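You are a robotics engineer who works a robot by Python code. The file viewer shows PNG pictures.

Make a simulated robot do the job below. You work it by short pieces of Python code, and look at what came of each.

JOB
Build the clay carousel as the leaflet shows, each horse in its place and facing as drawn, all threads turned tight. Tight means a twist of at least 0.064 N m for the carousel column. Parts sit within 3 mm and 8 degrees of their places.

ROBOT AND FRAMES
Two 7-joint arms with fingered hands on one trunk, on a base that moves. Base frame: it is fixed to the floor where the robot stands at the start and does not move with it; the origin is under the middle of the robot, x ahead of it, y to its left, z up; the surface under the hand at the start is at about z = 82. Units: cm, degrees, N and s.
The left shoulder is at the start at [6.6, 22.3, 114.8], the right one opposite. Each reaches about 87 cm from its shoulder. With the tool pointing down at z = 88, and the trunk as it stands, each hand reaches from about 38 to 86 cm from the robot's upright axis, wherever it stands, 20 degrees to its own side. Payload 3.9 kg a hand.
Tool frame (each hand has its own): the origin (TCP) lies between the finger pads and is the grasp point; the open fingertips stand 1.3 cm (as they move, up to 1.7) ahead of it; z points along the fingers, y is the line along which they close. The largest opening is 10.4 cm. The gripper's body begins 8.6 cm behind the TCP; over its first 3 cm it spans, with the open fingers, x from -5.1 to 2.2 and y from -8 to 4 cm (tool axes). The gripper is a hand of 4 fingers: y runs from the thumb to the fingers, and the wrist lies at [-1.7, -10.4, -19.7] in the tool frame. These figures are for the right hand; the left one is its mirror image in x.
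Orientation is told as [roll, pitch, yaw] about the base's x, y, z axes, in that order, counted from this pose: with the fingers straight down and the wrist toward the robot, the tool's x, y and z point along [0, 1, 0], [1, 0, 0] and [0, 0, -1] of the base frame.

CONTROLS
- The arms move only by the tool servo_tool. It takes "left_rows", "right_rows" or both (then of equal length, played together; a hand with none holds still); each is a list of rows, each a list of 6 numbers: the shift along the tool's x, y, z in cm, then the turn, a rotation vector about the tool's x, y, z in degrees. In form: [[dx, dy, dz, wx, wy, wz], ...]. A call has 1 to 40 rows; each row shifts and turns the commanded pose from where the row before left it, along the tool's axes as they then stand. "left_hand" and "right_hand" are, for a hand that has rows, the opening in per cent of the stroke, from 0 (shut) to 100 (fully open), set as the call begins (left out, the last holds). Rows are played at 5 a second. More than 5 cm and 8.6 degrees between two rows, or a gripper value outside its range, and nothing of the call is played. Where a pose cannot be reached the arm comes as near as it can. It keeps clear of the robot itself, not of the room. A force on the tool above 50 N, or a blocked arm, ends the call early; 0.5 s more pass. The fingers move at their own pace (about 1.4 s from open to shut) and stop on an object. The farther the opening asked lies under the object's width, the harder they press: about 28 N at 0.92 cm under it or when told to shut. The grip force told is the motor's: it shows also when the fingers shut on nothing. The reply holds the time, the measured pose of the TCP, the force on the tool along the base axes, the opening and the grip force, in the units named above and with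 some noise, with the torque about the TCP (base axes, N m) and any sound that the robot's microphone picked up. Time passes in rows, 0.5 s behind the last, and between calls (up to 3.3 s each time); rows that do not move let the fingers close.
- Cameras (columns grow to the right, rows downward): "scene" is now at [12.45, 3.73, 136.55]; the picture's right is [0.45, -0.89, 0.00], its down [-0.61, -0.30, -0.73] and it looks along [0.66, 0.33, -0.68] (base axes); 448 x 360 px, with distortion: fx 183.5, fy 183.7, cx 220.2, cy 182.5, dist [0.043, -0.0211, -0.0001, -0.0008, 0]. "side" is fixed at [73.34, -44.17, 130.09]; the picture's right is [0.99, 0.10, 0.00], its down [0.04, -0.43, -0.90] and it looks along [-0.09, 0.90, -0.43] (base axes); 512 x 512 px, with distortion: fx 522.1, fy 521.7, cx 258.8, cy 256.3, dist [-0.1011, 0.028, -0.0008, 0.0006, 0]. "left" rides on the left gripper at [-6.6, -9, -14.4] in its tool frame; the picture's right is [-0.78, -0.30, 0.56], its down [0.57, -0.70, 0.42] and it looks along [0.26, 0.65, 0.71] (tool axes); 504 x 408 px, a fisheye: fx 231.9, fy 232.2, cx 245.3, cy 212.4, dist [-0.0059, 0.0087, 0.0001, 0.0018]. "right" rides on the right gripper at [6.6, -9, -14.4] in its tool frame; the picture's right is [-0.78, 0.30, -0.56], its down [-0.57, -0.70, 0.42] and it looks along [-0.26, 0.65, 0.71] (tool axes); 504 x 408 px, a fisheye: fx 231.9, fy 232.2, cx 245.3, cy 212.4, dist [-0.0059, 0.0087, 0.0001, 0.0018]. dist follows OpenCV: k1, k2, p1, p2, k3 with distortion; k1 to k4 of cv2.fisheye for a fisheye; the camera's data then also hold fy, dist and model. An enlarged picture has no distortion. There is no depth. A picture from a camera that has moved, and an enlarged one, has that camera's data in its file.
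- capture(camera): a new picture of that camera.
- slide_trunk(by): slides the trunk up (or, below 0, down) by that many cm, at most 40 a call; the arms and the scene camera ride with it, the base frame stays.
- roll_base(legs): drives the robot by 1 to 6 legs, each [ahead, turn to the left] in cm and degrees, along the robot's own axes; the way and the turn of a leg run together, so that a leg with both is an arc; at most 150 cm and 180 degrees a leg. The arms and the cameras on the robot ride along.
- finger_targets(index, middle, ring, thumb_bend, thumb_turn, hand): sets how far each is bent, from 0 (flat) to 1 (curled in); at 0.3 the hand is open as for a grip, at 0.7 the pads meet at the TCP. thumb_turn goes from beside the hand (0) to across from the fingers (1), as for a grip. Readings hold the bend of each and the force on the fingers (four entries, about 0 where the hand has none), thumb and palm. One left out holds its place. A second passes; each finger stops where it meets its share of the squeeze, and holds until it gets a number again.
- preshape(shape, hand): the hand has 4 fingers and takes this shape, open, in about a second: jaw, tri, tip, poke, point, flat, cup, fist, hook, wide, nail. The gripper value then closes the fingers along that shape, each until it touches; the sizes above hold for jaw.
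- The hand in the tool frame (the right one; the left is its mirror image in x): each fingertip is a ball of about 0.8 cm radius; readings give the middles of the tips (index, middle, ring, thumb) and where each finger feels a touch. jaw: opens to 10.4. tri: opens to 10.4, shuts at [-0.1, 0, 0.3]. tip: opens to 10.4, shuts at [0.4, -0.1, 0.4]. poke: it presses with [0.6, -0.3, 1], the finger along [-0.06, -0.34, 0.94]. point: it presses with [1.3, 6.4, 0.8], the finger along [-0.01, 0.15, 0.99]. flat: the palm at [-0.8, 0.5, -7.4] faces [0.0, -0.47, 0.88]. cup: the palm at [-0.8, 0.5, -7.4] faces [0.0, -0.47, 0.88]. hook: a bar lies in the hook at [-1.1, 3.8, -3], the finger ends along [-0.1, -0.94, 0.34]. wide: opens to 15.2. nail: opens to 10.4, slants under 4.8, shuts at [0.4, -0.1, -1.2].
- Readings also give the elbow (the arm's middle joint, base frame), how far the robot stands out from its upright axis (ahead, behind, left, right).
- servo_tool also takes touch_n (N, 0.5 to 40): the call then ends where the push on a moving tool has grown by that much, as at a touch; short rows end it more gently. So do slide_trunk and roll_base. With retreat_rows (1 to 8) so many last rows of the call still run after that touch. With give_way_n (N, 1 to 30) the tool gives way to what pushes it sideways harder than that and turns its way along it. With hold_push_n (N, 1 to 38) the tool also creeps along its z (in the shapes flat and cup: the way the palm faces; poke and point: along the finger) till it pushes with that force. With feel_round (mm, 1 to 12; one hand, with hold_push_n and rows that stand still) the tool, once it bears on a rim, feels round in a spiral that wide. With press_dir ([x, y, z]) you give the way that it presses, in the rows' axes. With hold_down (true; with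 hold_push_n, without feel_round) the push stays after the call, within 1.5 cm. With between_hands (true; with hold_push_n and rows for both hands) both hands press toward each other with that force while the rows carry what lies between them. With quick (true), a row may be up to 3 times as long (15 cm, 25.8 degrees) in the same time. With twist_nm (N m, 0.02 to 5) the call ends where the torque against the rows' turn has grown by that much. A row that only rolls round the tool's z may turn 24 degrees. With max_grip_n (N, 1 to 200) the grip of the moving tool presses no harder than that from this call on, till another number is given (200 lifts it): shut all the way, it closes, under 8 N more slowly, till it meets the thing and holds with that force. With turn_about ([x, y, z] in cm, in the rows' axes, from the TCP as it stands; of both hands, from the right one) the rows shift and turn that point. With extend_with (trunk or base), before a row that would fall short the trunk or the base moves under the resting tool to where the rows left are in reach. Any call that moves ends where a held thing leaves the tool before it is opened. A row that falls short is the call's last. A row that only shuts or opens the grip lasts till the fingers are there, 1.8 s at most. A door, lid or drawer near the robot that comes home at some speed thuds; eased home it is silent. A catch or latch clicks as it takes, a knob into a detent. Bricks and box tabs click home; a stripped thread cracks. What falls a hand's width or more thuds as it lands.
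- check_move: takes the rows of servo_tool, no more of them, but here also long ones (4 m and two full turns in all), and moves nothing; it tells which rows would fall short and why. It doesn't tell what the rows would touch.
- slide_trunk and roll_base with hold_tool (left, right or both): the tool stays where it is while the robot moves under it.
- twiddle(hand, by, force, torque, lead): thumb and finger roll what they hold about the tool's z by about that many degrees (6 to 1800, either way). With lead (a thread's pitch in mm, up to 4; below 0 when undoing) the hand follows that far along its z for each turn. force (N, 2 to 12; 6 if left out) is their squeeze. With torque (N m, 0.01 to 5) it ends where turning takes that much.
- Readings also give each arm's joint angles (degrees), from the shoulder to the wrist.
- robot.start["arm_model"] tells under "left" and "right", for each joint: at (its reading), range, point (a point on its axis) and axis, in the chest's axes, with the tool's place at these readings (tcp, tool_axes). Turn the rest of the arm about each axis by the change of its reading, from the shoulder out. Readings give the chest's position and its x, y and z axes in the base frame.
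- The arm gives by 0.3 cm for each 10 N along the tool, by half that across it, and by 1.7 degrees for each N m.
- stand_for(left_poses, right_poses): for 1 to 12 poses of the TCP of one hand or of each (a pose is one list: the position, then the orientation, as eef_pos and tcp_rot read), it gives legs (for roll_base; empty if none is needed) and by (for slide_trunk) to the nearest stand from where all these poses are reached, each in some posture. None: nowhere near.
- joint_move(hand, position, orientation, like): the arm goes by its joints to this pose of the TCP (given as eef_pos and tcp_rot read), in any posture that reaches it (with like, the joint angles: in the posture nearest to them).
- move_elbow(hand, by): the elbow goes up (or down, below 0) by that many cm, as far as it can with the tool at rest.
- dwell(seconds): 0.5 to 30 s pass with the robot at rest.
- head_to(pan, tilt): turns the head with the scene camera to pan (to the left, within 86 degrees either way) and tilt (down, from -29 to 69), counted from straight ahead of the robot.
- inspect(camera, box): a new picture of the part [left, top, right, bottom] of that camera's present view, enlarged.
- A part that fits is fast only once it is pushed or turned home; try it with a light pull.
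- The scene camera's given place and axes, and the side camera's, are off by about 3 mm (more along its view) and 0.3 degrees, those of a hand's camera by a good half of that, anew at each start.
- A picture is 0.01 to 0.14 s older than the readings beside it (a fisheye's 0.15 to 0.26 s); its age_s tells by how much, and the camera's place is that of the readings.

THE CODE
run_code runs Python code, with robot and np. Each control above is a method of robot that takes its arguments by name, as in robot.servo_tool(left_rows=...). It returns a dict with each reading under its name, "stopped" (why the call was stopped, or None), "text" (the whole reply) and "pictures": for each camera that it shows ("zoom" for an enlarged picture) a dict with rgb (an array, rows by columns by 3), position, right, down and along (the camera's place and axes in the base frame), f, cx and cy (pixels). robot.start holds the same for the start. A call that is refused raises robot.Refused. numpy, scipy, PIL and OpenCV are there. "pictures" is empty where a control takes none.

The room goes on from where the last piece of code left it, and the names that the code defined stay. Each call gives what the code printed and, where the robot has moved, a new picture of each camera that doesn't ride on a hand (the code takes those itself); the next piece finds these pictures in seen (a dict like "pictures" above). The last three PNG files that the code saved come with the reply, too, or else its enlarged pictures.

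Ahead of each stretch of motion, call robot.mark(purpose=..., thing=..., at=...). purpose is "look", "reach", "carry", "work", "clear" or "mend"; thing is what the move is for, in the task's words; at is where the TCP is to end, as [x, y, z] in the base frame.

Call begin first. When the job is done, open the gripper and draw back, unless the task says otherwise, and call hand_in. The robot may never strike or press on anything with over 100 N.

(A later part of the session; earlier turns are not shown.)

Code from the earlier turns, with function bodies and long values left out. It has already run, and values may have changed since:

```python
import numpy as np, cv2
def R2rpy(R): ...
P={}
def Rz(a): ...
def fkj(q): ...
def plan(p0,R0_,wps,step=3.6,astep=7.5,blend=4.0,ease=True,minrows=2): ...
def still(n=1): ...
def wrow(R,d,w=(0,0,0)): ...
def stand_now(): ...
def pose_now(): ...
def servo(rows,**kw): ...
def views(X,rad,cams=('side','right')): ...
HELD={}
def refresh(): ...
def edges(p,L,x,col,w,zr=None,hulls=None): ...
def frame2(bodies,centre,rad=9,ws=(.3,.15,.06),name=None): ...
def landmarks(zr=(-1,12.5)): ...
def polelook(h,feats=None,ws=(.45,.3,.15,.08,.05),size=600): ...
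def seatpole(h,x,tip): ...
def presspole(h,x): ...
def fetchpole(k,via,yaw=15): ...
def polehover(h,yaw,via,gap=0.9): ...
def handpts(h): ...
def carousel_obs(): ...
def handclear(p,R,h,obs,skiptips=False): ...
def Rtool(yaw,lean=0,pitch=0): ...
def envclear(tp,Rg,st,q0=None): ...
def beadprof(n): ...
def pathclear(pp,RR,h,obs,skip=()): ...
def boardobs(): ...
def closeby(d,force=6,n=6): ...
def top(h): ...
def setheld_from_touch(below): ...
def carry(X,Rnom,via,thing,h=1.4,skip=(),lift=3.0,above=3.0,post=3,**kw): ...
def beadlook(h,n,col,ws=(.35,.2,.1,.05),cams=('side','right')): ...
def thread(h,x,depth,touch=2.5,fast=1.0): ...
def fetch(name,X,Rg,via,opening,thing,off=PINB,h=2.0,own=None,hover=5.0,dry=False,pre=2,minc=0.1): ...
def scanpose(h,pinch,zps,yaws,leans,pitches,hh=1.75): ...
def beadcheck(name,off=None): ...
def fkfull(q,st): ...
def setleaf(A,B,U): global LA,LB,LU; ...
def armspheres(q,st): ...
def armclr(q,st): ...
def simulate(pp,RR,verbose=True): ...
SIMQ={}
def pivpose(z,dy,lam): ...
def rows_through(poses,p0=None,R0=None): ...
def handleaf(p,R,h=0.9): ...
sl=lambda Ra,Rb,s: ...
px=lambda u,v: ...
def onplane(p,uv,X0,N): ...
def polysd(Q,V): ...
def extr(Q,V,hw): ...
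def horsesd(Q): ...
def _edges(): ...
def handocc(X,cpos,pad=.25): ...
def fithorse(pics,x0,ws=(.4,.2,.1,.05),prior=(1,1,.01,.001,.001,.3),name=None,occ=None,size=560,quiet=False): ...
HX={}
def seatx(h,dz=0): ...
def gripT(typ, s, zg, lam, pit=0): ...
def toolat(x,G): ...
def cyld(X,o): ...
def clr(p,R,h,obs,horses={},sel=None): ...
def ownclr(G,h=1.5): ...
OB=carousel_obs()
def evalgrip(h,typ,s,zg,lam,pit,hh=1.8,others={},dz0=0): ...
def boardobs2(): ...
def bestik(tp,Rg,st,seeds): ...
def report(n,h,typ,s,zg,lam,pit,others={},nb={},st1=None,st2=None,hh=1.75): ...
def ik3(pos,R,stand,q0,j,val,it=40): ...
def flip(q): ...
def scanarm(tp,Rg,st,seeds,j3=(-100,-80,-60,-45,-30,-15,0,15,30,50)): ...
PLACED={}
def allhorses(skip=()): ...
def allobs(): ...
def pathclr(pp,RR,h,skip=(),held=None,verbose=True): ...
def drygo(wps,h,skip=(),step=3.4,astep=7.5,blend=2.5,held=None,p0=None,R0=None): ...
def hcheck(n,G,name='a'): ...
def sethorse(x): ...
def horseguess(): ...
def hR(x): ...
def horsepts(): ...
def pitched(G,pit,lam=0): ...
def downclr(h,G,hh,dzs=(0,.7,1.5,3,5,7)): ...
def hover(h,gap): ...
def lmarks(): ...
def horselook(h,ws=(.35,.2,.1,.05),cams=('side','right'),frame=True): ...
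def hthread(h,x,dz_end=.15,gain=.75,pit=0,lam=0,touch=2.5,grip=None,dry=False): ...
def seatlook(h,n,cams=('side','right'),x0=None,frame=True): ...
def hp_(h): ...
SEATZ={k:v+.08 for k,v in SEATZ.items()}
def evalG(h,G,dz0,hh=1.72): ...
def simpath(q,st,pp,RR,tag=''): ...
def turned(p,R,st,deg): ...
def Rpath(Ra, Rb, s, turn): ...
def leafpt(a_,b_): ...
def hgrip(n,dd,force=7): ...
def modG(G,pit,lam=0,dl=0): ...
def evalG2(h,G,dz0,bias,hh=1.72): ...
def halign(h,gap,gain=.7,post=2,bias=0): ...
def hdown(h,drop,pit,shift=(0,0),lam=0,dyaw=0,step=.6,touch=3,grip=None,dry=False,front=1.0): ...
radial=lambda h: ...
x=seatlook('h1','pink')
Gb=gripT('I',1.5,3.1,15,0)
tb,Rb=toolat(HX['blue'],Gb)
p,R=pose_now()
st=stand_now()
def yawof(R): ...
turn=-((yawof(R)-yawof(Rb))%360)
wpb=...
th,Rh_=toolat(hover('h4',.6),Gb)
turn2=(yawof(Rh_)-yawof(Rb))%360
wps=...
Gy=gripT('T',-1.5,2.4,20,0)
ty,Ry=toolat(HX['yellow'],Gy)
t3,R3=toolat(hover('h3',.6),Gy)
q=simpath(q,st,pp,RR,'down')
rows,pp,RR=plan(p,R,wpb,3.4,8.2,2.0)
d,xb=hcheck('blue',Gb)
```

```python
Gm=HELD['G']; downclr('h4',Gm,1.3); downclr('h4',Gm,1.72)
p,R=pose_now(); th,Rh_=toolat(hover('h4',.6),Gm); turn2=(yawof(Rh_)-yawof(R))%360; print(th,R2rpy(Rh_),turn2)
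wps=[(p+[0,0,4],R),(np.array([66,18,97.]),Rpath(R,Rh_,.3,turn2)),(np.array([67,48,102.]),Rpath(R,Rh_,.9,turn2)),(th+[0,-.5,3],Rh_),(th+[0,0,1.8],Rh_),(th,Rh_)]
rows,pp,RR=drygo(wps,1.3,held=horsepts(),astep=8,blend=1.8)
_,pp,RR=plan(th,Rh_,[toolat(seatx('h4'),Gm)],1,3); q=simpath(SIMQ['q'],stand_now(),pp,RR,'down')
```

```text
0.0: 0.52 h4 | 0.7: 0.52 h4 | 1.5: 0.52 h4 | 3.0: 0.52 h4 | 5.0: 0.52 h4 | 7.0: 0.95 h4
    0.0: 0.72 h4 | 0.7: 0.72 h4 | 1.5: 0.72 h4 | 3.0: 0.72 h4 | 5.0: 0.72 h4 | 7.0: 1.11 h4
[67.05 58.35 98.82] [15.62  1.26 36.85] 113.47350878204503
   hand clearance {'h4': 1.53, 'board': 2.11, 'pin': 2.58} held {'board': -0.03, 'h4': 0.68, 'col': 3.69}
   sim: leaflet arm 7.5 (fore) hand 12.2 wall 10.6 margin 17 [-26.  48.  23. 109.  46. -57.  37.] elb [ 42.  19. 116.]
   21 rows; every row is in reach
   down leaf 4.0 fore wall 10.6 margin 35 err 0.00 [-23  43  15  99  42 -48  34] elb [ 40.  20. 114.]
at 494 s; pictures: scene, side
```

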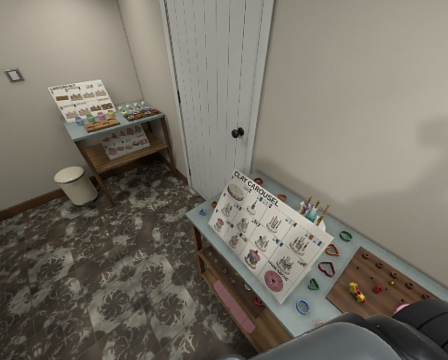

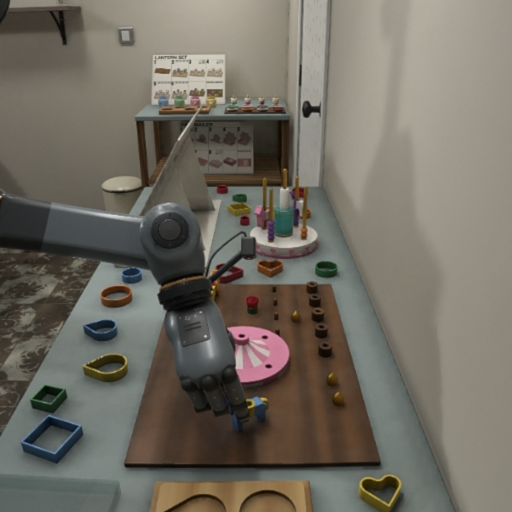

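```python
robot.mark(purpose='carry',thing='blue horse',at=list(map(float,th)))
r=servo(rows+still(3)); print(r['right_fingertips'],r.get('right_touch'),armclr(r['right_joint angles'],stand_now()))
x=horselook('h4')
```

```text
stop: None | t 498.4 | pos [67.15 58.43 98.78] rot [15.6  1.2 36.9] | F [ 0.8  0.2 -0.6] M [ 0.    0.01 -0.02] | w 0.84 gf 7.3
   q [-25.2  46.7  22.8 108.5  45.5 -56.9  36.3] elb [ 41.29  19.07 115.46] chest z 133.18 ff [7.7, 0.0, 0.0, 0.0, 7.7, 0.0]
   >> right joints allow a turn about the tool's z of: [90.0, -190.0]
   >> stops so far: 1
   now [67.11 58.32 98.72] [15.6   1.14 36.84]
[[0.79, 1.23, 0.43], [-1.07, -0.2, -5.74], [-2.95, -0.33, -6.43], [0.04, -1.28, 0.29]] [[0.59, 0.69, 0.4], None, None, [0.19, -0.68, 0.32]] (np.float64(7.4610164172393), 'fore', np.float64(16.238980891674224))
   frame2 [-0.07 -0.16  0.02 -0.    0.21  0.13] n [97, 93, 30, 97, 236, 115] med 0.011
   horse [65.69 59.49 95.54] tilt [-0.6  0.3] head -32.3 n [280, 287] med 0.001
   in horse frame: index [1.47 1.28 2.96] thumb [ 1.27 -1.34  2.94] tool z [-0.27  0.08 -0.96]
   belly-poletop [0.15 0.18 0.47] heading error -3.0
at 498 s; pictures: scene, side, a.png
```

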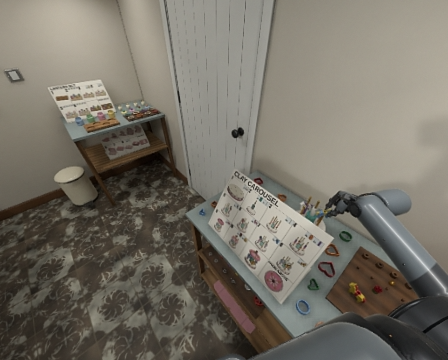

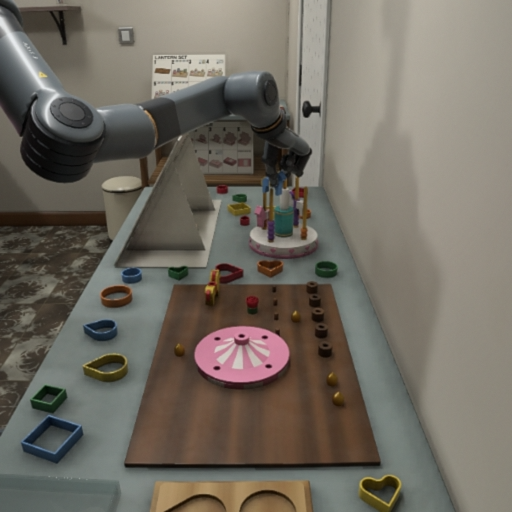

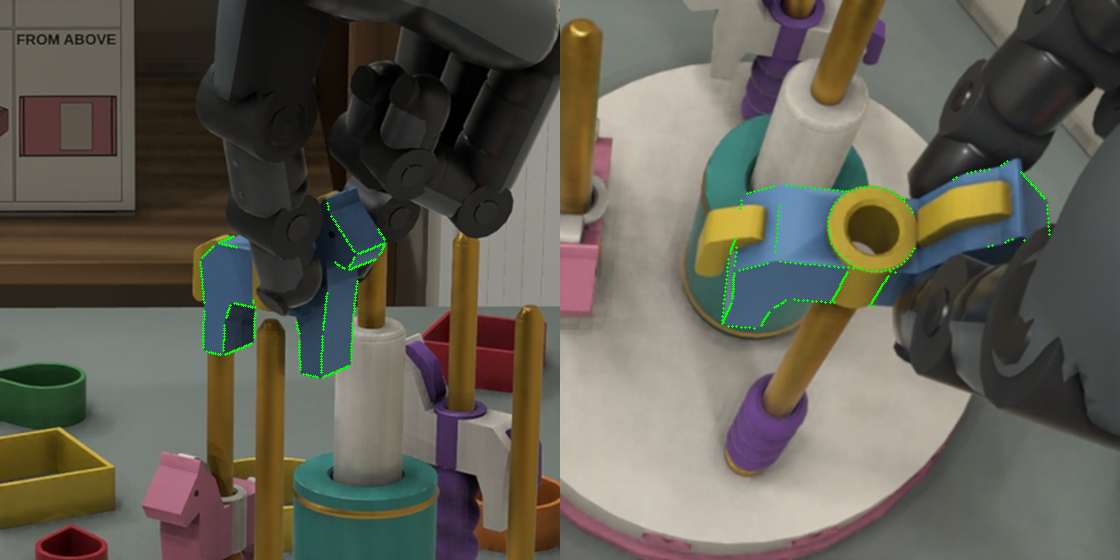

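```python
r=halign('h4',.22,gain=.6,bias=1)
x=horselook('h4',ws=(.2,.1,.05))
```

```text
stop: None | t 499.7 | pos [66.96 58.29 98.56] rot [16.   1.2 40.6] | F [-0.1  0.3 -0.8] M [-0.01 -0.04  0.03] | w 0.84 gf 6.9
   q [-25.4  47.9  23.3 107.3  50.4 -56.   31. ] elb [ 42.2   19.02 116.13] chest z 133.18 ff [7.7, 0.1, 0.0, 0.1, 7.8, 0.0]
   >> right joints allow a turn about the tool's z of: [150.0, -180.0]
   >> stops so far: 1
   now [67.04 58.25 98.62] [16.03  1.23 40.6 ]
   frame2 [-0.14 -0.01  0.08  0.02  0.34  0.22] n [99, 96, 65, 95, 188, 116] med 0.011
   horse [65.56 59.29 95.43] tilt [0.2 0.6] head -29.2 n [292, 290] med 0.013
   in horse frame: index [1.44 1.27 2.96] thumb [ 1.27 -1.34  2.91] tool z [-0.27  0.09 -0.96]
   belly-poletop [ 0.04 -0.    0.36] heading error 0.2
at 500 s; pictures: scene, side, a.png
```

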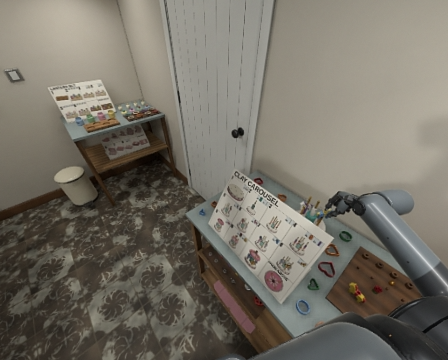

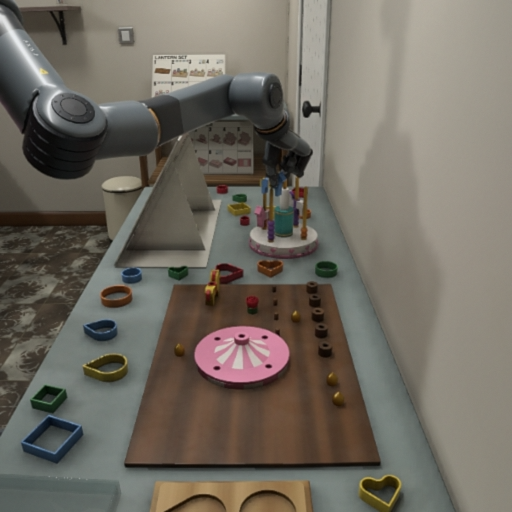

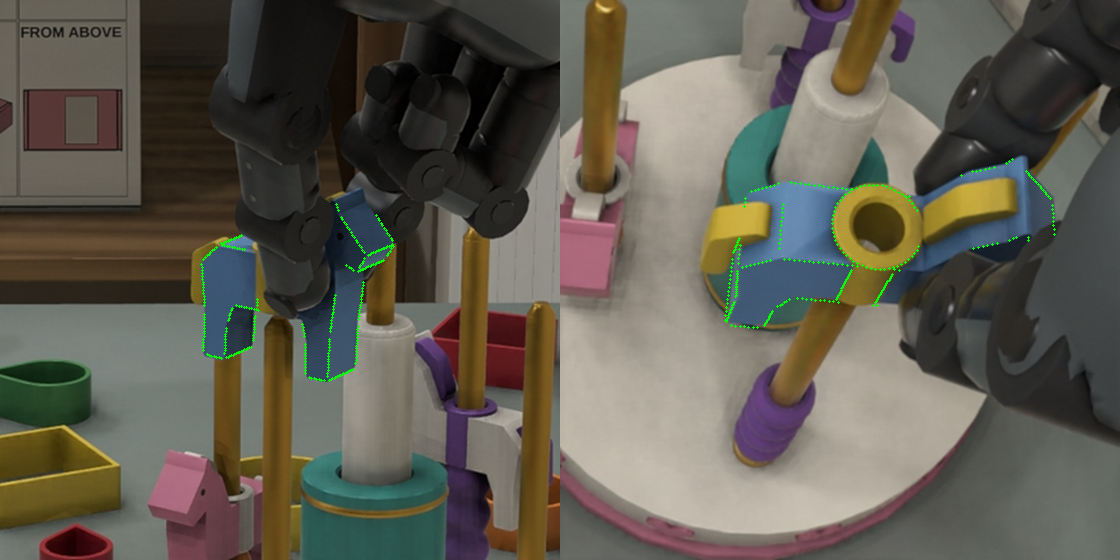

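```python
r=hthread('h4',x,dz_end=.2,gain=.5,touch=4)
x=horselook('h4',ws=(.25,.15,.08)); print(x[2]-SEATZ['h4'],r.get('right_mean force'))
print({k:round(float(v),2) for k,v in clr(*pose_now(),1.72,OB,PLACED).items()})
```

```text
hand clearance {'h4': 0.66, 'beadh4': 1.15, 'drum': 1.24} held {}
   sim: leaflet arm 4.9 (fore) hand 12.4 wall 10.4 margin 37 [-22.  44.  16.  99.  46. -48.  28.] elb [ 41.  20. 114.]
stop: None | t 503.8 | pos [67.05 58.29 91.23] rot [16.   1.2 40.6] | F [-0.3 -0.3 -0.8] M [-0.02  0.    0.  ] | w 0.85 gf 6.8
   q [-22.3  43.6  16.6  98.8  46.7 -48.1  27.4] elb [ 40.73  20.38 114.1 ] chest z 133.18 ff [7.7, 0.1, 0.1, 0.0, 7.8, 0.1]
   >> right joints allow a turn about the tool's z of: [160.0, -100.0]
   >> stops so far: 1
   now [67.07 58.29 91.28] [16.    1.24 40.56]
   tips [[0.79, 1.23, 0.43], [-1.07, -0.2, -5.74], [-2.95, -0.33, -6.43], [0.04, -1.28, 0.29]] [[0.62, 0.65, 0.44], None, None, [0.12, -0.59, 0.24]]
   frame2 [-0.08  0.    0.01 -0.02  0.16  0.07] n [116, 104, 8, 112, 188, 138] med 0.012
   horse [65.5  59.33 88.11] tilt [0.1 0.6] head -29.1 n [285, 281] med 0.012
   in horse frame: index [1.47 1.29 2.97] thumb [ 1.3  -1.33  2.92] tool z [-0.27  0.09 -0.96]
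   belly-poletop [-0.02  0.03 -6.96] heading error 0.2
0.23339093214275408 [0.05, 0.1, -0.14]
{'h1': 6.47, 'h2': 6.42, 'h3': 1.37, 'h4': 0.86, 'col': 1.61, 'pin': 2.23, 'drum': 0.95, 'white': 6.46, 'pink': 5.51}
at 504 s; pictures: scene, side, a.png
```

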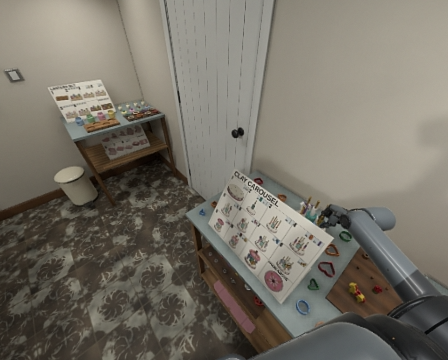

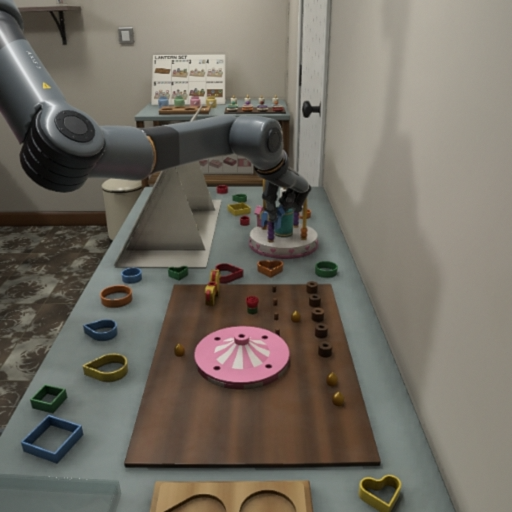

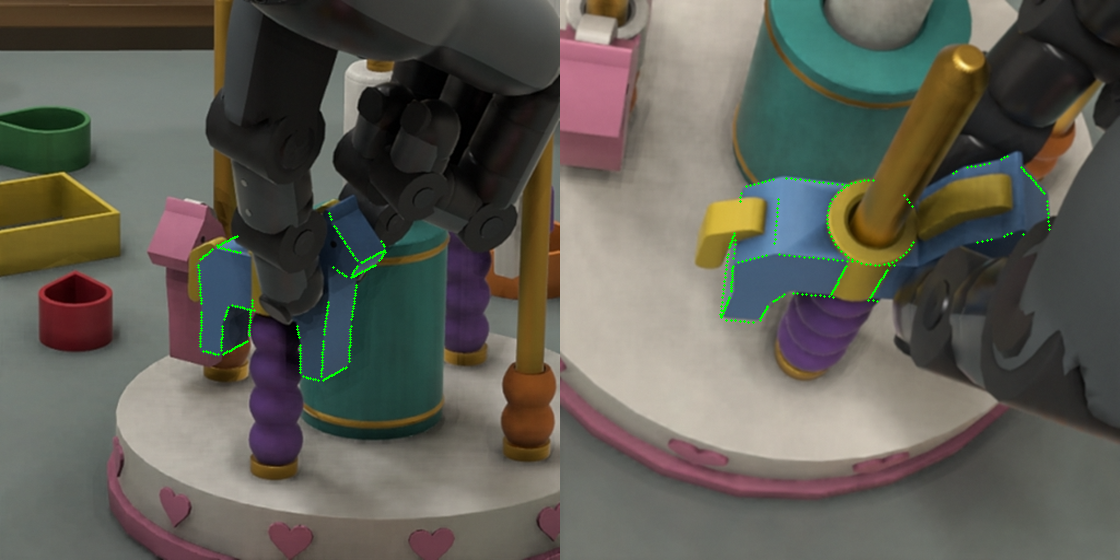

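```python
p,R=pose_now(); robot.mark(purpose='clear',thing='blue horse',at=list(map(float,p+[0,0,9])))
r=servo(still(3),right_hand=22); print(r['right_fingertips'],r.get('right_touch'),r.get('right_mean force'))
x=seatlook('h4','blue'); PLACED['blue']=x
for dz in (0,.5,1,1.5,2,3): print(dz,{k:round(float(v),2) for k,v in clr(p+[0,0,dz],R,1.9,OB,{'b':x}).items() if v<1.5})
```

```text
stop: None | t 505.4 | pos [67.04 58.3  91.25] rot [16.1  1.3 40.5] | F [ 0.4  0.  -0.4] M [0.02 0.   0.01] | w 2.13 gf 0.1
   q [-22.3  43.6  16.6  98.9  46.7 -48.1  27.4] elb [ 40.73  20.38 114.1 ] chest z 133.18 ff [0.0, 0.0, 0.0, 0.1, 0.0, 0.1]
   >> right joints allow a turn about the tool's z of: [160.0, -100.0]
   >> stops so far: 1
   now [67.06 58.3  91.3 ] [16.05  1.29 40.51]
[[0.81, 1.72, 0.43], [-1.12, -0.43, -4.65], [-2.99, -0.71, -5.39], [-0.01, -1.96, 0.27]] None [0.21, 0.02, 0.05]
   frame2 [-0.06 -0.09  0.   -0.22  0.1   0.03] n [117, 104, 16, 113, 183, 147] med 0.012
   horse [65.52 59.27 87.98] tilt [0.8 1.2] head -29.7 n [273, 307] med 0.014
   blue off seat [-0.   -0.04  0.1 ] heading error -0.4
0 {'h3': 1.27, 'h4': 0.97, 'drum': 0.83, 'b': 0.4}
0.5 {'h3': 1.29, 'h4': 0.97, 'drum': 1.04, 'b': 0.4}
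1 {'h3': 1.3, 'h4': 0.97, 'drum': 1.34, 'b': 0.38}
1.5 {'h3': 1.32, 'h4': 0.97, 'b': 0.38}
2 {'h3': 1.37, 'h4': 0.97, 'b': 0.43}
3 {'h4': 0.97, 'b': 0.9}
at 505 s; pictures: scene, side, a.png
```

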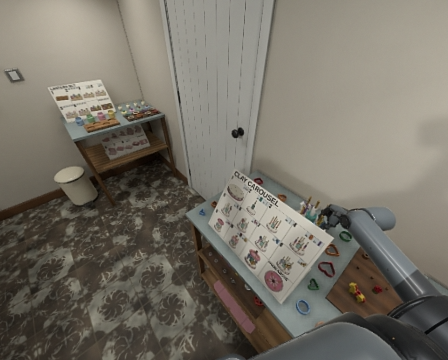

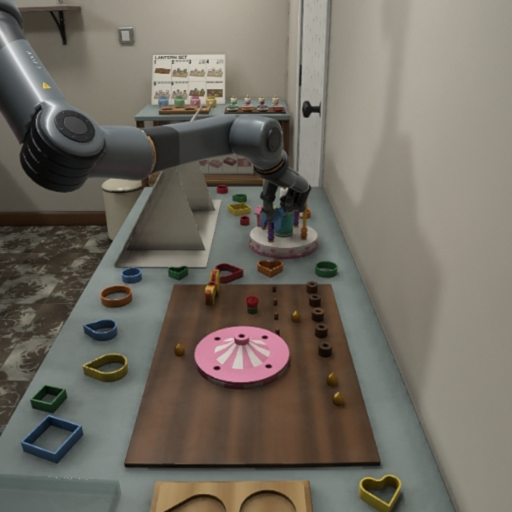

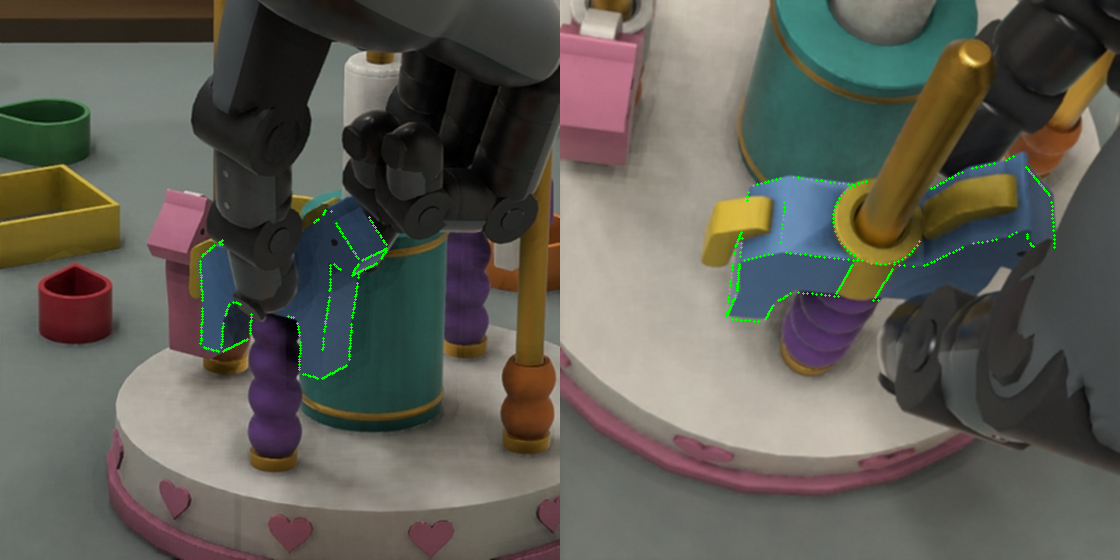

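```python
PA=np.array([np.sin(np.radians(22.5)),np.cos(np.radians(22.5)),.04]); PA/=np.linalg.norm(PA); PM=np.array([.36,-.12,.34])
Gy=gripT('T',-1.5,2.4,13,0); st=stand_now()
for dz0 in (0,1,2.2): print(dz0,[(pit,*evalG2('h3',modG(Gy,pit),dz0,2)) for pit in (0,8,12,16,20)])
s0=np.array([24,78,-45,97,47,-79,148.])
for stt in (st,(*st[:3],8.2),(*st[:2],60,13),(*st[:2],85,18.3)):
    for tag,(tp,Rg) in (('top',toolat(seatx('h3',7),Gy)),('mid',toolat(seatx('h3',3),modG(Gy,8))),('seat',toolat(seatx('h3'),modG(Gy,16)))):
        o=scanarm(tp,Rg,stt,{'B':s0},j3=(-75,-60,-45,-30,-15,0))
        print(np.round(stt[2:]),tag,[(a_[5][2],float(a_[1]),a_[2],a_[4],a_[6][2]) for a_ in o])
```

```text
0 [(0, -0.36, 'blue', 0.8), (8, 0.01, 'blue', 0.78), (12, 0.22, 'blue', 0.76), (16, 0.44, 'blue', 0.7), (20, 0.66, 'blue', 0.51)]
1 [(0, -0.36, 'blue', 0.8), (8, 0.09, 'blue', 0.78), (12, 0.31, 'blue', 0.76), (16, 0.54, 'blue', 0.7), (20, 0.76, 'blue', 0.51)]
2.2 [(0, 0.39, 'blue', 0.8), (8, 0.74, 'drum', 0.78), (12, 0.81, 'drum', 0.76), (16, 0.85, 'drum', 0.7), (20, 0.9, 'drum', 0.51)]
[74. 18.] top [(-75, 4.2, 'cap', 11, 133), (-60, 4.1, 'cap', 14, 131), (-45, 4.0, 'cap', 17, 128), (-30, 4.0, 'cap', 23, 124), (-15, 2.8, 'fore', 18, 119), (0, -1.2, 'fore', 14, 113)]
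[74. 18.] mid [(-75, 5.5, 'cap', 16, 132), (-60, 5.5, 'cap', 19, 130), (-45, 5.5, 'cap', 22, 127), (-30, 4.9, 'fore', 27, 123), (-15, 2.7, 'fore', 25, 118), (0, -0.6, 'fore', 20, 113)]
[74. 18.] seat [(-75, 7.4, 'fore', 24, 131), (-60, 7.1, 'fore', 26, 129), (-45, 6.5, 'fore', 28, 126), (-30, 5.4, 'fore', 33, 122), (-15, 3.5, 'fore', 31, 118), (0, 0.7, 'fore', 25, 113)]
[74.  8.] top [(-75, 4.1, 'cap', 16, 129), (-60, 4.0, 'cap', 17, 127), (-45, 4.0, 'cap', 19, 126), (-30, 4.0, 'cap', 22, 123), (-15, 3.7, 'fore', 14, 117), (0, 0.2, 'fore', 4, 108)]
[74.  8.] mid [(-75, 5.5, 'cap', 20, 128), (-60, 5.5, 'cap', 21, 126), (-45, 5.5, 'cap', 22, 124), (-30, 5.2, 'fore', 25, 122), (-15, 3.9, 'fore', 21, 117), (0, 1.5, 'fore', 10, 108)]
[74.  8.] seat [(-75, 7.0, 'fore', 26, 127), (-60, 6.8, 'fore', 27, 125), (-45, 6.5, 'fore', 28, 124), (-30, 5.9, 'fore', 30, 121), (-15, 4.9, 'fore', 27, 116), (0, 3.2, 'fore', 16, 109)]
[60 13] top [(-75, 4.0, 'cap', 19, 125), (-60, 4.0, 'cap', 20, 122), (-45, 3.3, 'fore', 15, 118), (-30, 1.0, 'fore', 10, 113), (-15, -2.0, 'fore', 8, 109), (0, -4.1, 'fore', 10, 106)]
[60 13] mid [(-75, 5.5, 'cap', 23, 124), (-60, 4.8, 'fore', 27, 121), (-45, 3.5, 'fore', 23, 117), (-30, 1.7, 'fore', 17, 113), (-15, -0.5, 'fore', 14, 109), (0, -2.5, 'fore', 14, 106)]
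[60 13] seat [(-75, 6.3, 'fore', 29, 124), (-60, 5.5, 'fore', 32, 120), (-45, 4.4, 'fore', 29, 117), (-30, 2.9, 'fore', 23, 113), (-15, 1.1, 'fore', 19, 109), (0, -0.8, 'fore', 17, 107)]
[85. 18.] top [(-75, 4.3, 'cap', 7, 138), (-60, 4.3, 'cap', 8, 137), (-45, 4.2, 'cap', 9, 136), (-30, 4.2, 'cap', 11, 135), (-15, 4.1, 'cap', 15, 131), (0, 4.0, 'cap', 23, 123)]
[85. 18.] mid [(-75, 5.5, 'cap', 13, 136), (-60, 5.5, 'cap', 14, 135), (-45, 5.5, 'cap', 15, 134), (-30, 5.5, 'cap', 17, 132), (-15, 5.5, 'cap', 22, 128), (0, 3.7, 'fore', 30, 121)]
[85. 18.] seat [(-75, 7.6, 'fore', 22, 135), (-60, 7.6, 'fore', 23, 134), (-45, 7.4, 'fore', 24, 132), (-30, 7.2, 'fore', 26, 130), (-15, 6.3, 'fore', 30, 126), (0, 4.1, 'fore', 36, 120)]
at 505 s; pictures: none, as the robot has not moved
```

```python
ty,Ry=toolat(HX['yellow'],Gy); t3,R3=toolat(hover('h3',.6),Gy); print(ty,R2rpy(Ry),t3,R2rpy(R3))
print({k:round(float(v),2) for k,v in clr(ty,Ry,2.1,boardobs2(),{}).items() if v<4})
wpy=[(ty+[0,0,4],Ry),(ty+[5,2,12],Ry),(np.array([72,51,102.5]),R3),(t3+[0,0,3],R3),(t3,R3)]
_,ppc,RRc=plan(ty,Ry,wpy,3.4,8,2.0)
_,ppd,RRd=plan(t3,R3,[toolat(seatx('h3',7),Gy),toolat(seatx('h3',3),modG(Gy,8)),toolat(seatx('h3',0),modG(Gy,16))],1,3)
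for j2 in (5,20,40,60,75,90):
    q,e=ik3(ty,Ry,st,np.array([-50,j2,0,125,20,-40,100.]),1,j2,80)
    print(j2,'e %.2f'%e,q.round(),fkfull(q,st)[0][3].round(),np.round(armclr(q,st)[0],1))
    if e<.05: q=simpath(q,st,ppc,RRc,'   carry'); q=simpath(q,st,ppd,RRd,'   down')
```

```text
[56.63 34.3  85.53] [ 13.2    3.05 -28.85] [71.6  59.61 98.32] [ 12.89   2.87 -51.86]
{'rose': 3.03, 'board': 1.58}
5 e 0.00 [-48.   5.  16. 118. -14. -61.  95.] [ 18.  13. 112.] 7.2
      carry leaf -2.0 fore wall 8.4 margin 7 err 0.00 [   8   35   10   86   -4 -104  114] elb [ 41.  36. 110.]
      down leaf -4.0 fore wall 7.7 margin 11 err 0.00 [ 10  32  15  71   8 -92 111] elb [ 41.  37. 110.]
20 e 0.00 [-54.  20.   9. 119. -11. -61. 111.] [ 24.   9. 116.] 7.2
      carry leaf 1.3 fore wall 8.4 margin 8 err 0.00 [   4   48   -1   89   14 -104  126] elb [ 45.  32. 114.]
      down leaf -0.6 fore wall 7.7 margin 11 err 0.00 [  6  44   2  74  24 -90 121] elb [ 44.  34. 113.]
40 e 0.00 [-60.  40.   1. 119.  -7. -61. 131.] [ 32.   7. 122.] 7.2
      carry leaf 5.4 cap wall 8.4 margin 1 err 0.00 [  7  76 -26  95  44 -93 148] elb [ 51.  31. 126.]
      down leaf 4.1 cap wall 7.7 margin 22 err 0.00 [  8  68 -27  79  52 -78 138] elb [ 50.  32. 122.]
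60 e 0.00 [-63.  60.  -5. 119.  -4. -60. 151.] [ 39.   9. 128.] 7.2
      carry leaf 5.4 cap wall 8.4 margin 1 err 0.20 [  7  76 -26  95  44 -93 148] elb [ 51.  31. 126.]
      down leaf 4.1 cap wall 7.7 margin 22 err 0.00 [  8  68 -27  79  52 -78 138] elb [ 50.  32. 122.]
75 e 0.00 [-64.  75. -11. 120.  -2. -58. 166.] [ 44.  12. 132.] 7.2
      carry leaf 5.4 cap wall 8.4 margin 1 err 1.83 [  7  76 -26  95  44 -93 148] elb [ 51.  31. 126.]
      down leaf 4.1 cap wall 7.7 margin 22 err 0.00 [  8  68 -27  79  52 -78 138] elb [ 50.  32. 122.]
90 e 3.64 [-61.  90. -20. 120.  -1. -56. 171.] [ 48.  17. 136.] 6.7
at 505 s; pictures: none, as the robot has not moved
```

```python
p,R=pose_now()
rows1=[wrow(R,[0,0,.6]),wrow(R,[0,0,1.0]),wrow(R,[0,0,1.4])]; p1=p+[0,0,3]; p2=p+[0,0,8.3]
wps=[(p2,R),(np.array([66,50,100.]),sl(R,Ry,.1)),(np.array([61,38,95.]),sl(R,Ry,.8)),(ty+[0,0,5.5],Ry),(ty+[0,0,2.2],Ry)]
rows,pp,RR=drygo(wps,1.9,p0=p1,R0=R,blend=1.8); print(len(rows),robot.check_move(right_rows=rows1+rows)['text'].split('\n')[0])
assert simulate(pp,RR,False)>2.5
ka=next(i for i,a_ in enumerate(pp) if a_[2]>98.5)
r=servo(rows1+rows[:ka])
x=seatlook('h4','blue'); PLACED['blue']=x
```

```text
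hand clearance {'blue': 0.94, 'h4': 0.96, 'yellow': 1.02} held {}
   sim: leaflet arm 5.9 (fore) hand 10.9 wall 10.3 margin 15 [-46.  -2.  21. 123. -14. -63.  86.] elb [ 16.  15. 111.]
16 every row is in reach
stop: None | t 507.2 | pos [67.06 56.74 99.66] rot [15.9  1.1 39.6] | F [ 0.8  0.5 -0.1] M [ 0.02  0.   -0.01] | w 2.13 gf 0.2
   q [-29.   48.1  26.1 110.   51.4 -56.3  32. ] elb [ 41.56  17.72 116.72] chest z 133.03 ff [0.1, 0.0, 0.1, 0.1, 0.0, 0.1]
   >> right joints allow a turn about the tool's z of: [140.0, -190.0]
   >> stops so far: 1
   now [67.05 56.69 99.63] [15.96  1.17 39.54]
   frame2 [-0.01  0.06 -0.19  0.12  0.31  0.23] n [101, 97, 21, 84, 204, 120] med 0.011
   horse [65.53 59.34 87.95] tilt [0.1 0.2] head -29.1 n [405, 362] med 0.012
   blue off seat [0.01 0.02 0.07] heading error 0.3
at 507 s; pictures: scene, side, a.png
```

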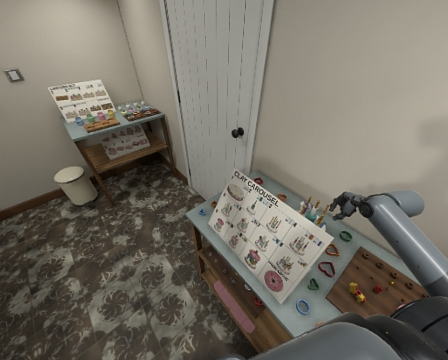

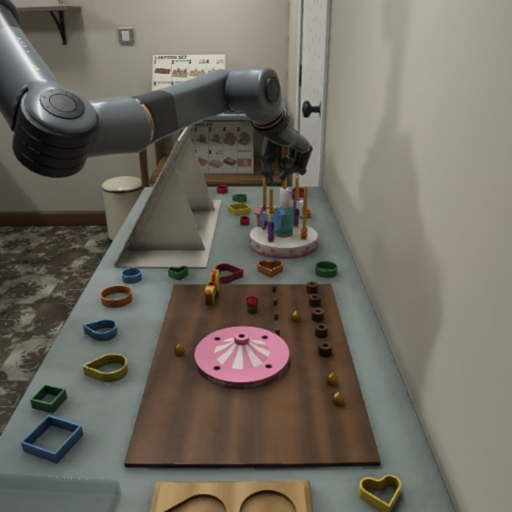

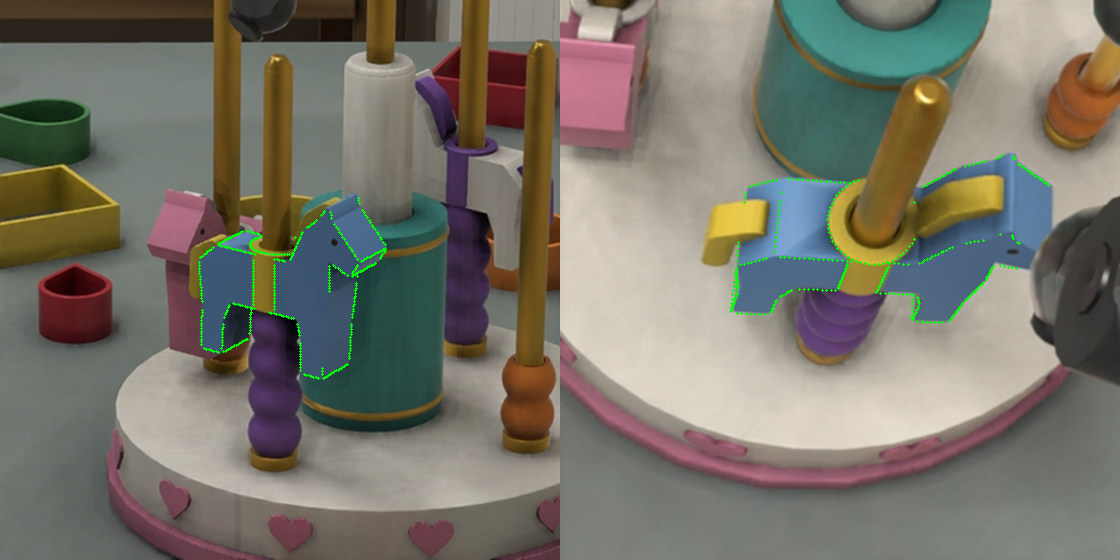

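```python
rows,pp,RR=drygo(wps[1:],2.1,blend=1.8); assert simulate(pp,RR,False)>2.5
robot.mark(purpose='reach',thing='yellow horse',at=list(map(float,ty)))
r=servo(rows+still(2),right_hand=27); print(armclr(r['right_joint angles'],stand_now()))
d,xy_=hcheck('yellow',Gy)
```

```text
hand clearance {'yellow': 1.15, 'h4': 2.92, 'board': 3.78} held {}
   sim: leaflet arm 6.0 (cam) hand 10.9 wall 10.7 margin 15 [-47.  -1.  21. 123. -14. -63.  86.] elb [ 16.  15. 111.]
   14 rows; every row is in reach
stop: None | t 510.5 | pos [56.26 33.95 87.66] rot [ 12.8   3.3 -29. ] | F [-0.3  0.6  0.2] M [ 0.01  0.   -0.07] | w 2.58 gf 0.1
   q [-53.8  12.3  13.6 123.1 -10.4 -63.5 101. ] elb [ 20.47   9.84 115.12] chest z 133.23 ff [0.0, 0.0, 0.1, 0.1, 0.0, 0.1]
   >> right joints allow a turn about the tool's z of: [70.0, -50.0]
   >> stops so far: 1
   now [56.22 33.96 87.64] [ 12.86   3.3  -29.02]
(np.float64(7.1112398054286885), 'cam', np.float64(33.70248160380612))
   horse [56.71 36.27 82.9 ] tilt [-0.  -0.3] head 83.6 n [377] med 0.006
   horse [56.88 36.23 82.9 ] tilt [-0.  -0.4] head 83.7 n [206] med 0.005
   to go [ 0.27  0.35 -2.09] turn [ 0.1 -0.4  0.2] | by side [ 0.41  0.33 -2.11]
at 511 s; pictures: scene, side, a.png
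```

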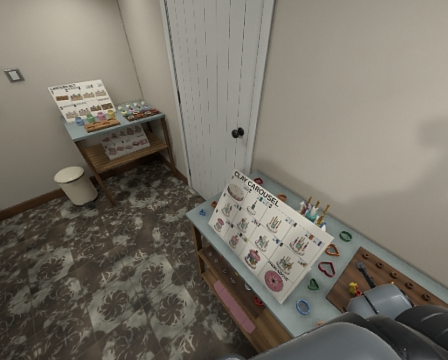

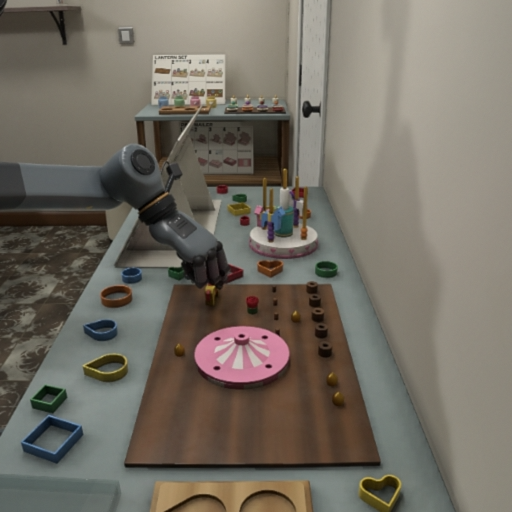

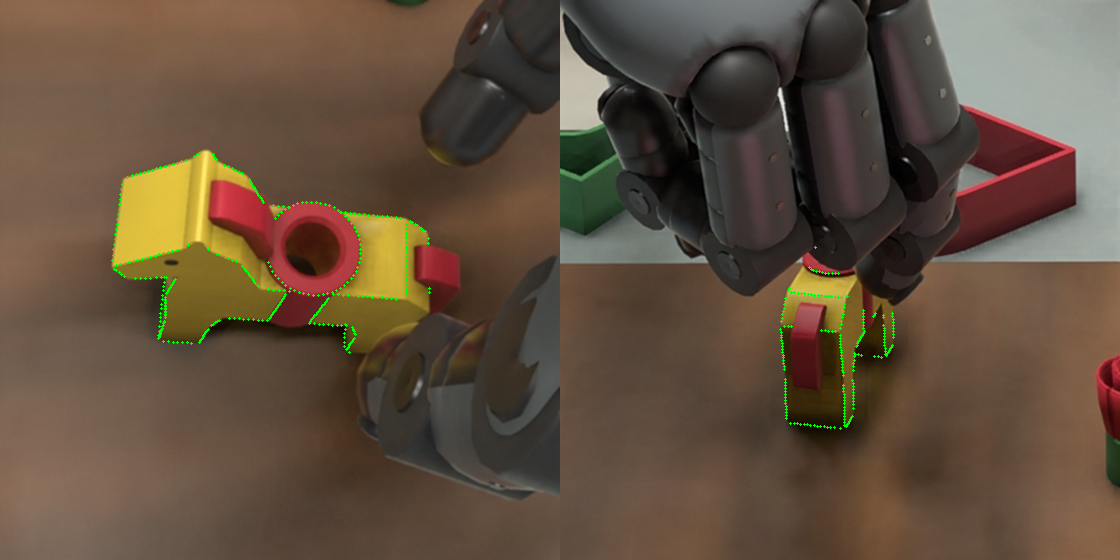

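```python
LASTFIT=xy_
hgrip('yellow',[.34,.27,-2.05])
Gm=HELD['G']
for dz0 in (0,1,2.2): print(dz0,[(pit,*evalG2('h3',modG(Gm,pit),dz0,2)) for pit in (0,8,12,16,20)])
```

```text
stop: None | t 511.9 | pos [56.69 34.23 85.66] rot [ 12.8   3.3 -29. ] | F [0.5 0.1 1.3] M [-0.01  0.    0.02] | w 2.58 gf 0.0
   q [-51.9  12.8  12.9 119.1 -11.4 -61.6 102.2] elb [ 21.28  10.37 114.26] chest z 133.16 ff [0.0, 0.0, 0.0, 0.1, 0.0, 0.1]
   >> right joints allow a turn about the tool's z of: [80.0, -360.0]
   >> stops so far: 1
   now [56.71 34.22 85.63] [ 12.85   3.36 -28.99]
stop: None | t 514.2 | pos [56.7  34.23 85.68] rot [ 12.8   3.3 -29. ] | F [0.5 1.  0.7] M [0.   0.03 0.  ] | w 0.82 gf 7.0
   q [-51.9  12.8  12.9 119.1 -11.4 -61.6 102.2] elb [ 21.28  10.37 114.26] chest z 133.16 ff [6.9, 0.0, 0.1, 0.1, 6.8, 0.1]
   >> right joints allow a turn about the tool's z of: [80.0, -360.0]
   >> stops so far: 1
   now [56.71 34.22 85.65] [ 12.86   3.35 -28.98]
   tips [[0.76, 1.15, 0.4], [-0.99, -0.31, -5.65], [-3.0, -0.68, -6.42], [-0.16, -1.33, 0.26]] [[0.48, 0.75, 0.34], None, None, [0.22, -0.74, 0.24]]
   horse [56.93 36.07 82.9 ] tilt [-0.   0.5] head 88.6 n [287] med 0.001
   in horse frame: index [-1.66 -1.22  2.45] thumb [-1.33  1.41  2.53] tool z [ 0.23 -0.05 -0.97]
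0 [(0, -0.75, 'blue', 0.73), (8, -0.36, 'blue', 0.7), (12, -0.14, 'blue', 0.68), (16, 0.09, 'blue', 0.62), (20, 0.31, 'blue', 0.45)]
1 [(0, -0.62, 'blue', 0.73), (8, -0.18, 'blue', 0.7), (12, 0.03, 'blue', 0.68), (16, 0.25, 'blue', 0.62), (20, 0.46, 'blue', 0.45)]
2.2 [(0, 0.19, 'blue', 0.73), (8, 0.62, 'blue', 0.7), (12, 0.7, 'drum', 0.68), (16, 0.75, 'drum', 0.62), (20, 0.81, 'drum', 0.46)]
at 514 s; pictures: scene, side, a.png
```

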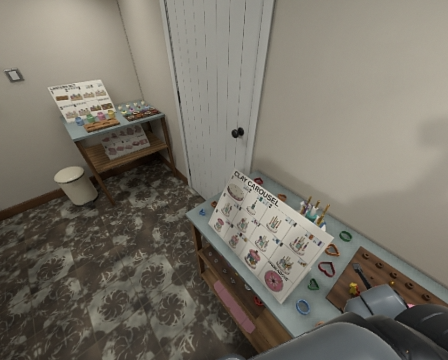

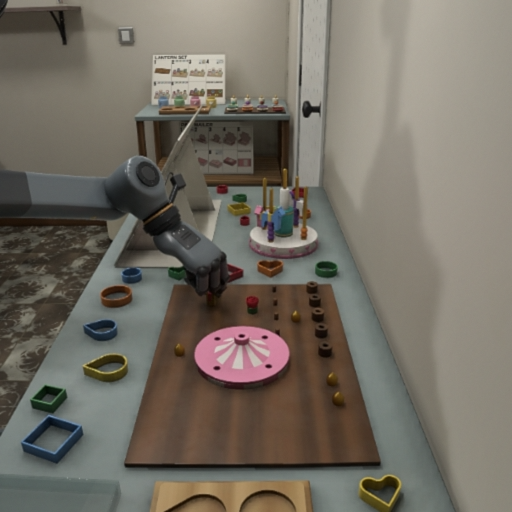

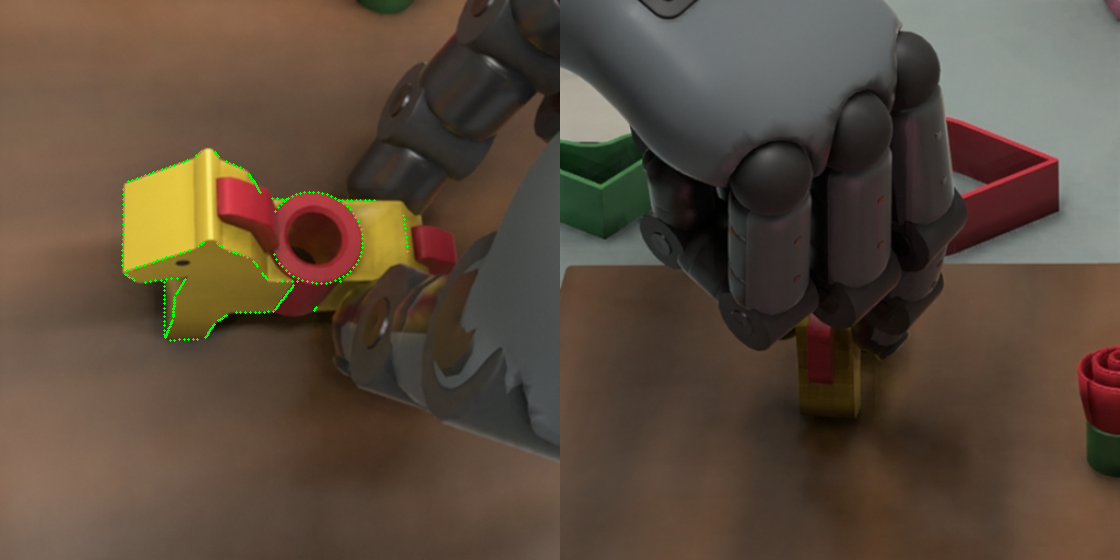

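```python
p,R=pose_now(); st=stand_now(); t3,R3=toolat(hover('h3',.6),Gm); R3=Rz(3)@R3
pl=np.array([63,34,96.]); wpl=[(p+[0,0,3.5],R),(pl,R)]
rowsl,pp,RR=drygo(wpl,1.3,held=horsepts(),blend=1.5); qa=SIMQ['q']
pv=np.array([73,52,102.5])
def fkw(q,st):
    p_,R_,_,_=fkj(np.array(q,float)); Rc=Rz(st[2]); return Rc@p_+[st[0],st[1],114.73+st[3]],Rc@R_
for j3 in (-25,-35,-45):
    qv,e=ik3(pv,R3,st,np.array([7,76,-26,95,44,-93,148.]),2,j3,80); qs=np.linspace(qa,qv,12); W_=[fkw(q_,st) for q_ in qs]
    print(j3,round(e,2),qv.round(),'leaf %.1f'%min(armclr(q_,st)[0] for q_ in qs),'path',[w[0].round().tolist() for w in W_[::2]],'tilt',[round(float(np.degrees(np.arccos((w[1]@HELD['Rh'])[2,2])))) for w in W_[::2]])
    _,pp,RR=plan(pv,R3,[(t3+[0,-.5,3],R3),(t3,R3),toolat(seatx('h3',7),Gm),toolat(seatx('h3',3),modG(Gm,10,0,7)),toolat(seatx('h3',0),modG(Gm,16,0,7))],1.5,3); simpath(qv,st,pp,RR,'   on')
```

```text
hand clearance {'board': 1.7, 'rose': 3.67, 'roof': 6.03} held {'board': -0.02, 'rose': 4.75, 'roof': 8.48}
   sim: leaflet arm 6.9 (cam) hand 12.9 wall 19.7 margin 12 [-51.  23.  27. 128.   7. -74.  95.] elb [ 27.   9. 116.]
   6 rows; every row is in reach
-25 0.0 [-10. 106. -25. 107.  66. -75. 157.] leaf -0.2 path [[63.0, 34.0, 96.0], [62.0, 45.0, 94.0], [60.0, 52.0, 93.0], [60.0, 56.0, 93.0], [63.0, 56.0, 94.0], [69.0, 54.0, 99.0]] tilt [0, 10, 15, 16, 13, 5]
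      on leaf 4.6 cap wall 7.7 margin 15 err 0.00 [ 10  74 -35  81  57 -72 140] elb [ 51.  32. 124.]
-35 0.0 [ -1. 107. -35. 108.  66. -73. 158.] leaf -0.4 path [[63.0, 34.0, 96.0], [61.0, 47.0, 94.0], [58.0, 55.0, 92.0], [58.0, 58.0, 92.0], [61.0, 58.0, 93.0], [69.0, 54.0, 98.0]] tilt [0, 11, 17, 17, 14, 6]
      on leaf 4.6 cap wall 7.7 margin 14 err 0.00 [ 12  76 -40  82  60 -70 141] elb [ 51.  32. 125.]
-45 0.0 [  9. 108. -45. 108.  67. -73. 158.] leaf -0.6 path [[63.0, 34.0, 96.0], [60.0, 49.0, 93.0], [56.0, 58.0, 92.0], [55.0, 60.0, 92.0], [60.0, 59.0, 93.0], [68.0, 55.0, 98.0]] tilt [0, 12, 18, 19, 14, 6]
      on leaf 4.7 cap wall 7.7 margin 14 err 0.00 [ 16  79 -47  82  63 -67 143] elb [ 52.  33. 127.]
at 514 s; pictures: scene, side
```

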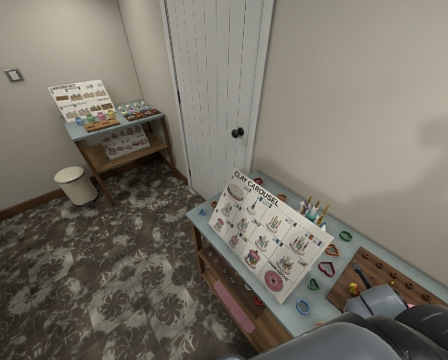

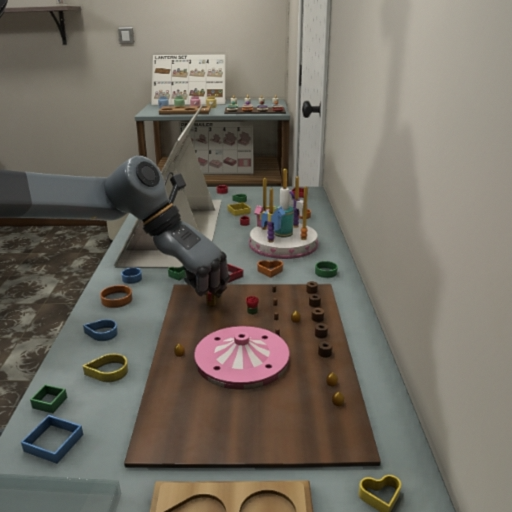

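```python
pv=np.array([73.5,52,102.5])
wps=[(p+[0,0,3.5],R),(np.array([65,36,96.]),sl(R,R3,.3)),(pv,R3)]
rowsl,pp,RR=drygo(wps,1.3,held=horsepts(),blend=2); qa=SIMQ['q']
_,pp,RR=plan(pv,R3,[(t3+[0,-.5,3],R3),(t3,R3),toolat(seatx('h3',7),Gm),toolat(seatx('h3',3),modG(Gm,10,0,7)),toolat(seatx('h3',0),modG(Gm,16,0,7))],1.5,3)
for j2 in (50,60,70,80,90):
    qv,e=ik3(pv,R3,st,qa,1,j2,80); print(j2,round(e,2),qv.round(),fkfull(qv,st)[0][3].round(1),np.round(armclr(qv,st)[0],1)); simpath(qv,st,pp,RR,'   on')
```

```text
hand clearance {'board': 1.7, 'rose': 3.67, 'roof': 6.03} held {'board': -0.02, 'rose': 4.42, 'h3': 6.45}
   sim: leaflet arm 3.4 (cap) hand 10.1 wall 7.4 margin 7 [  -3.   42.   17.   97.    6. -108.  114.] elb [ 43.  29. 112.]
   12 rows; every row is in reach
50 0.0 [  -7.   50.   13.   99.   15. -107.  121.] [ 45.1  26.8 114.9] 6.0
      on leaf -0.7 fore wall 7.4 margin 7 err 0.00 [  5  43   3  75  23 -89 119] elb [ 44.  33. 112.]
60 0.0 [ -12.   60.    9.  101.   27. -104.  130.] [ 47.3  24.8 119. ] 7.9
      on leaf 1.5 fore wall 7.4 margin 10 err 0.00 [  4  51  -5  77  33 -86 125] elb [ 46.  32. 115.]
70 0.0 [-15.  70.   4. 102.  37. -99. 138.] [ 49.   23.8 123.4] 9.3
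      on leaf 3.3 fore wall 7.4 margin 13 err 0.00 [  4  59 -14  78  41 -82 130] elb [ 48.  31. 118.]
80 0.0 [-18.  80.   0. 103.  46. -93. 144.] [ 50.3  23.7 128. ] 9.5
      on leaf 4.5 fore wall 7.4 margin 18 err 0.00 [  5  65 -21  79  48 -79 134] elb [ 49.  31. 120.]
90 0.0 [-20.  90.  -5. 104.  54. -87. 149.] [ 51.1  24.6 132.6] 9.6
      on leaf 4.6 cap wall 7.4 margin 21 err 0.00 [  7  69 -27  80  53 -76 137] elb [ 50.  31. 122.]
at 514 s; pictures: scene, side
```

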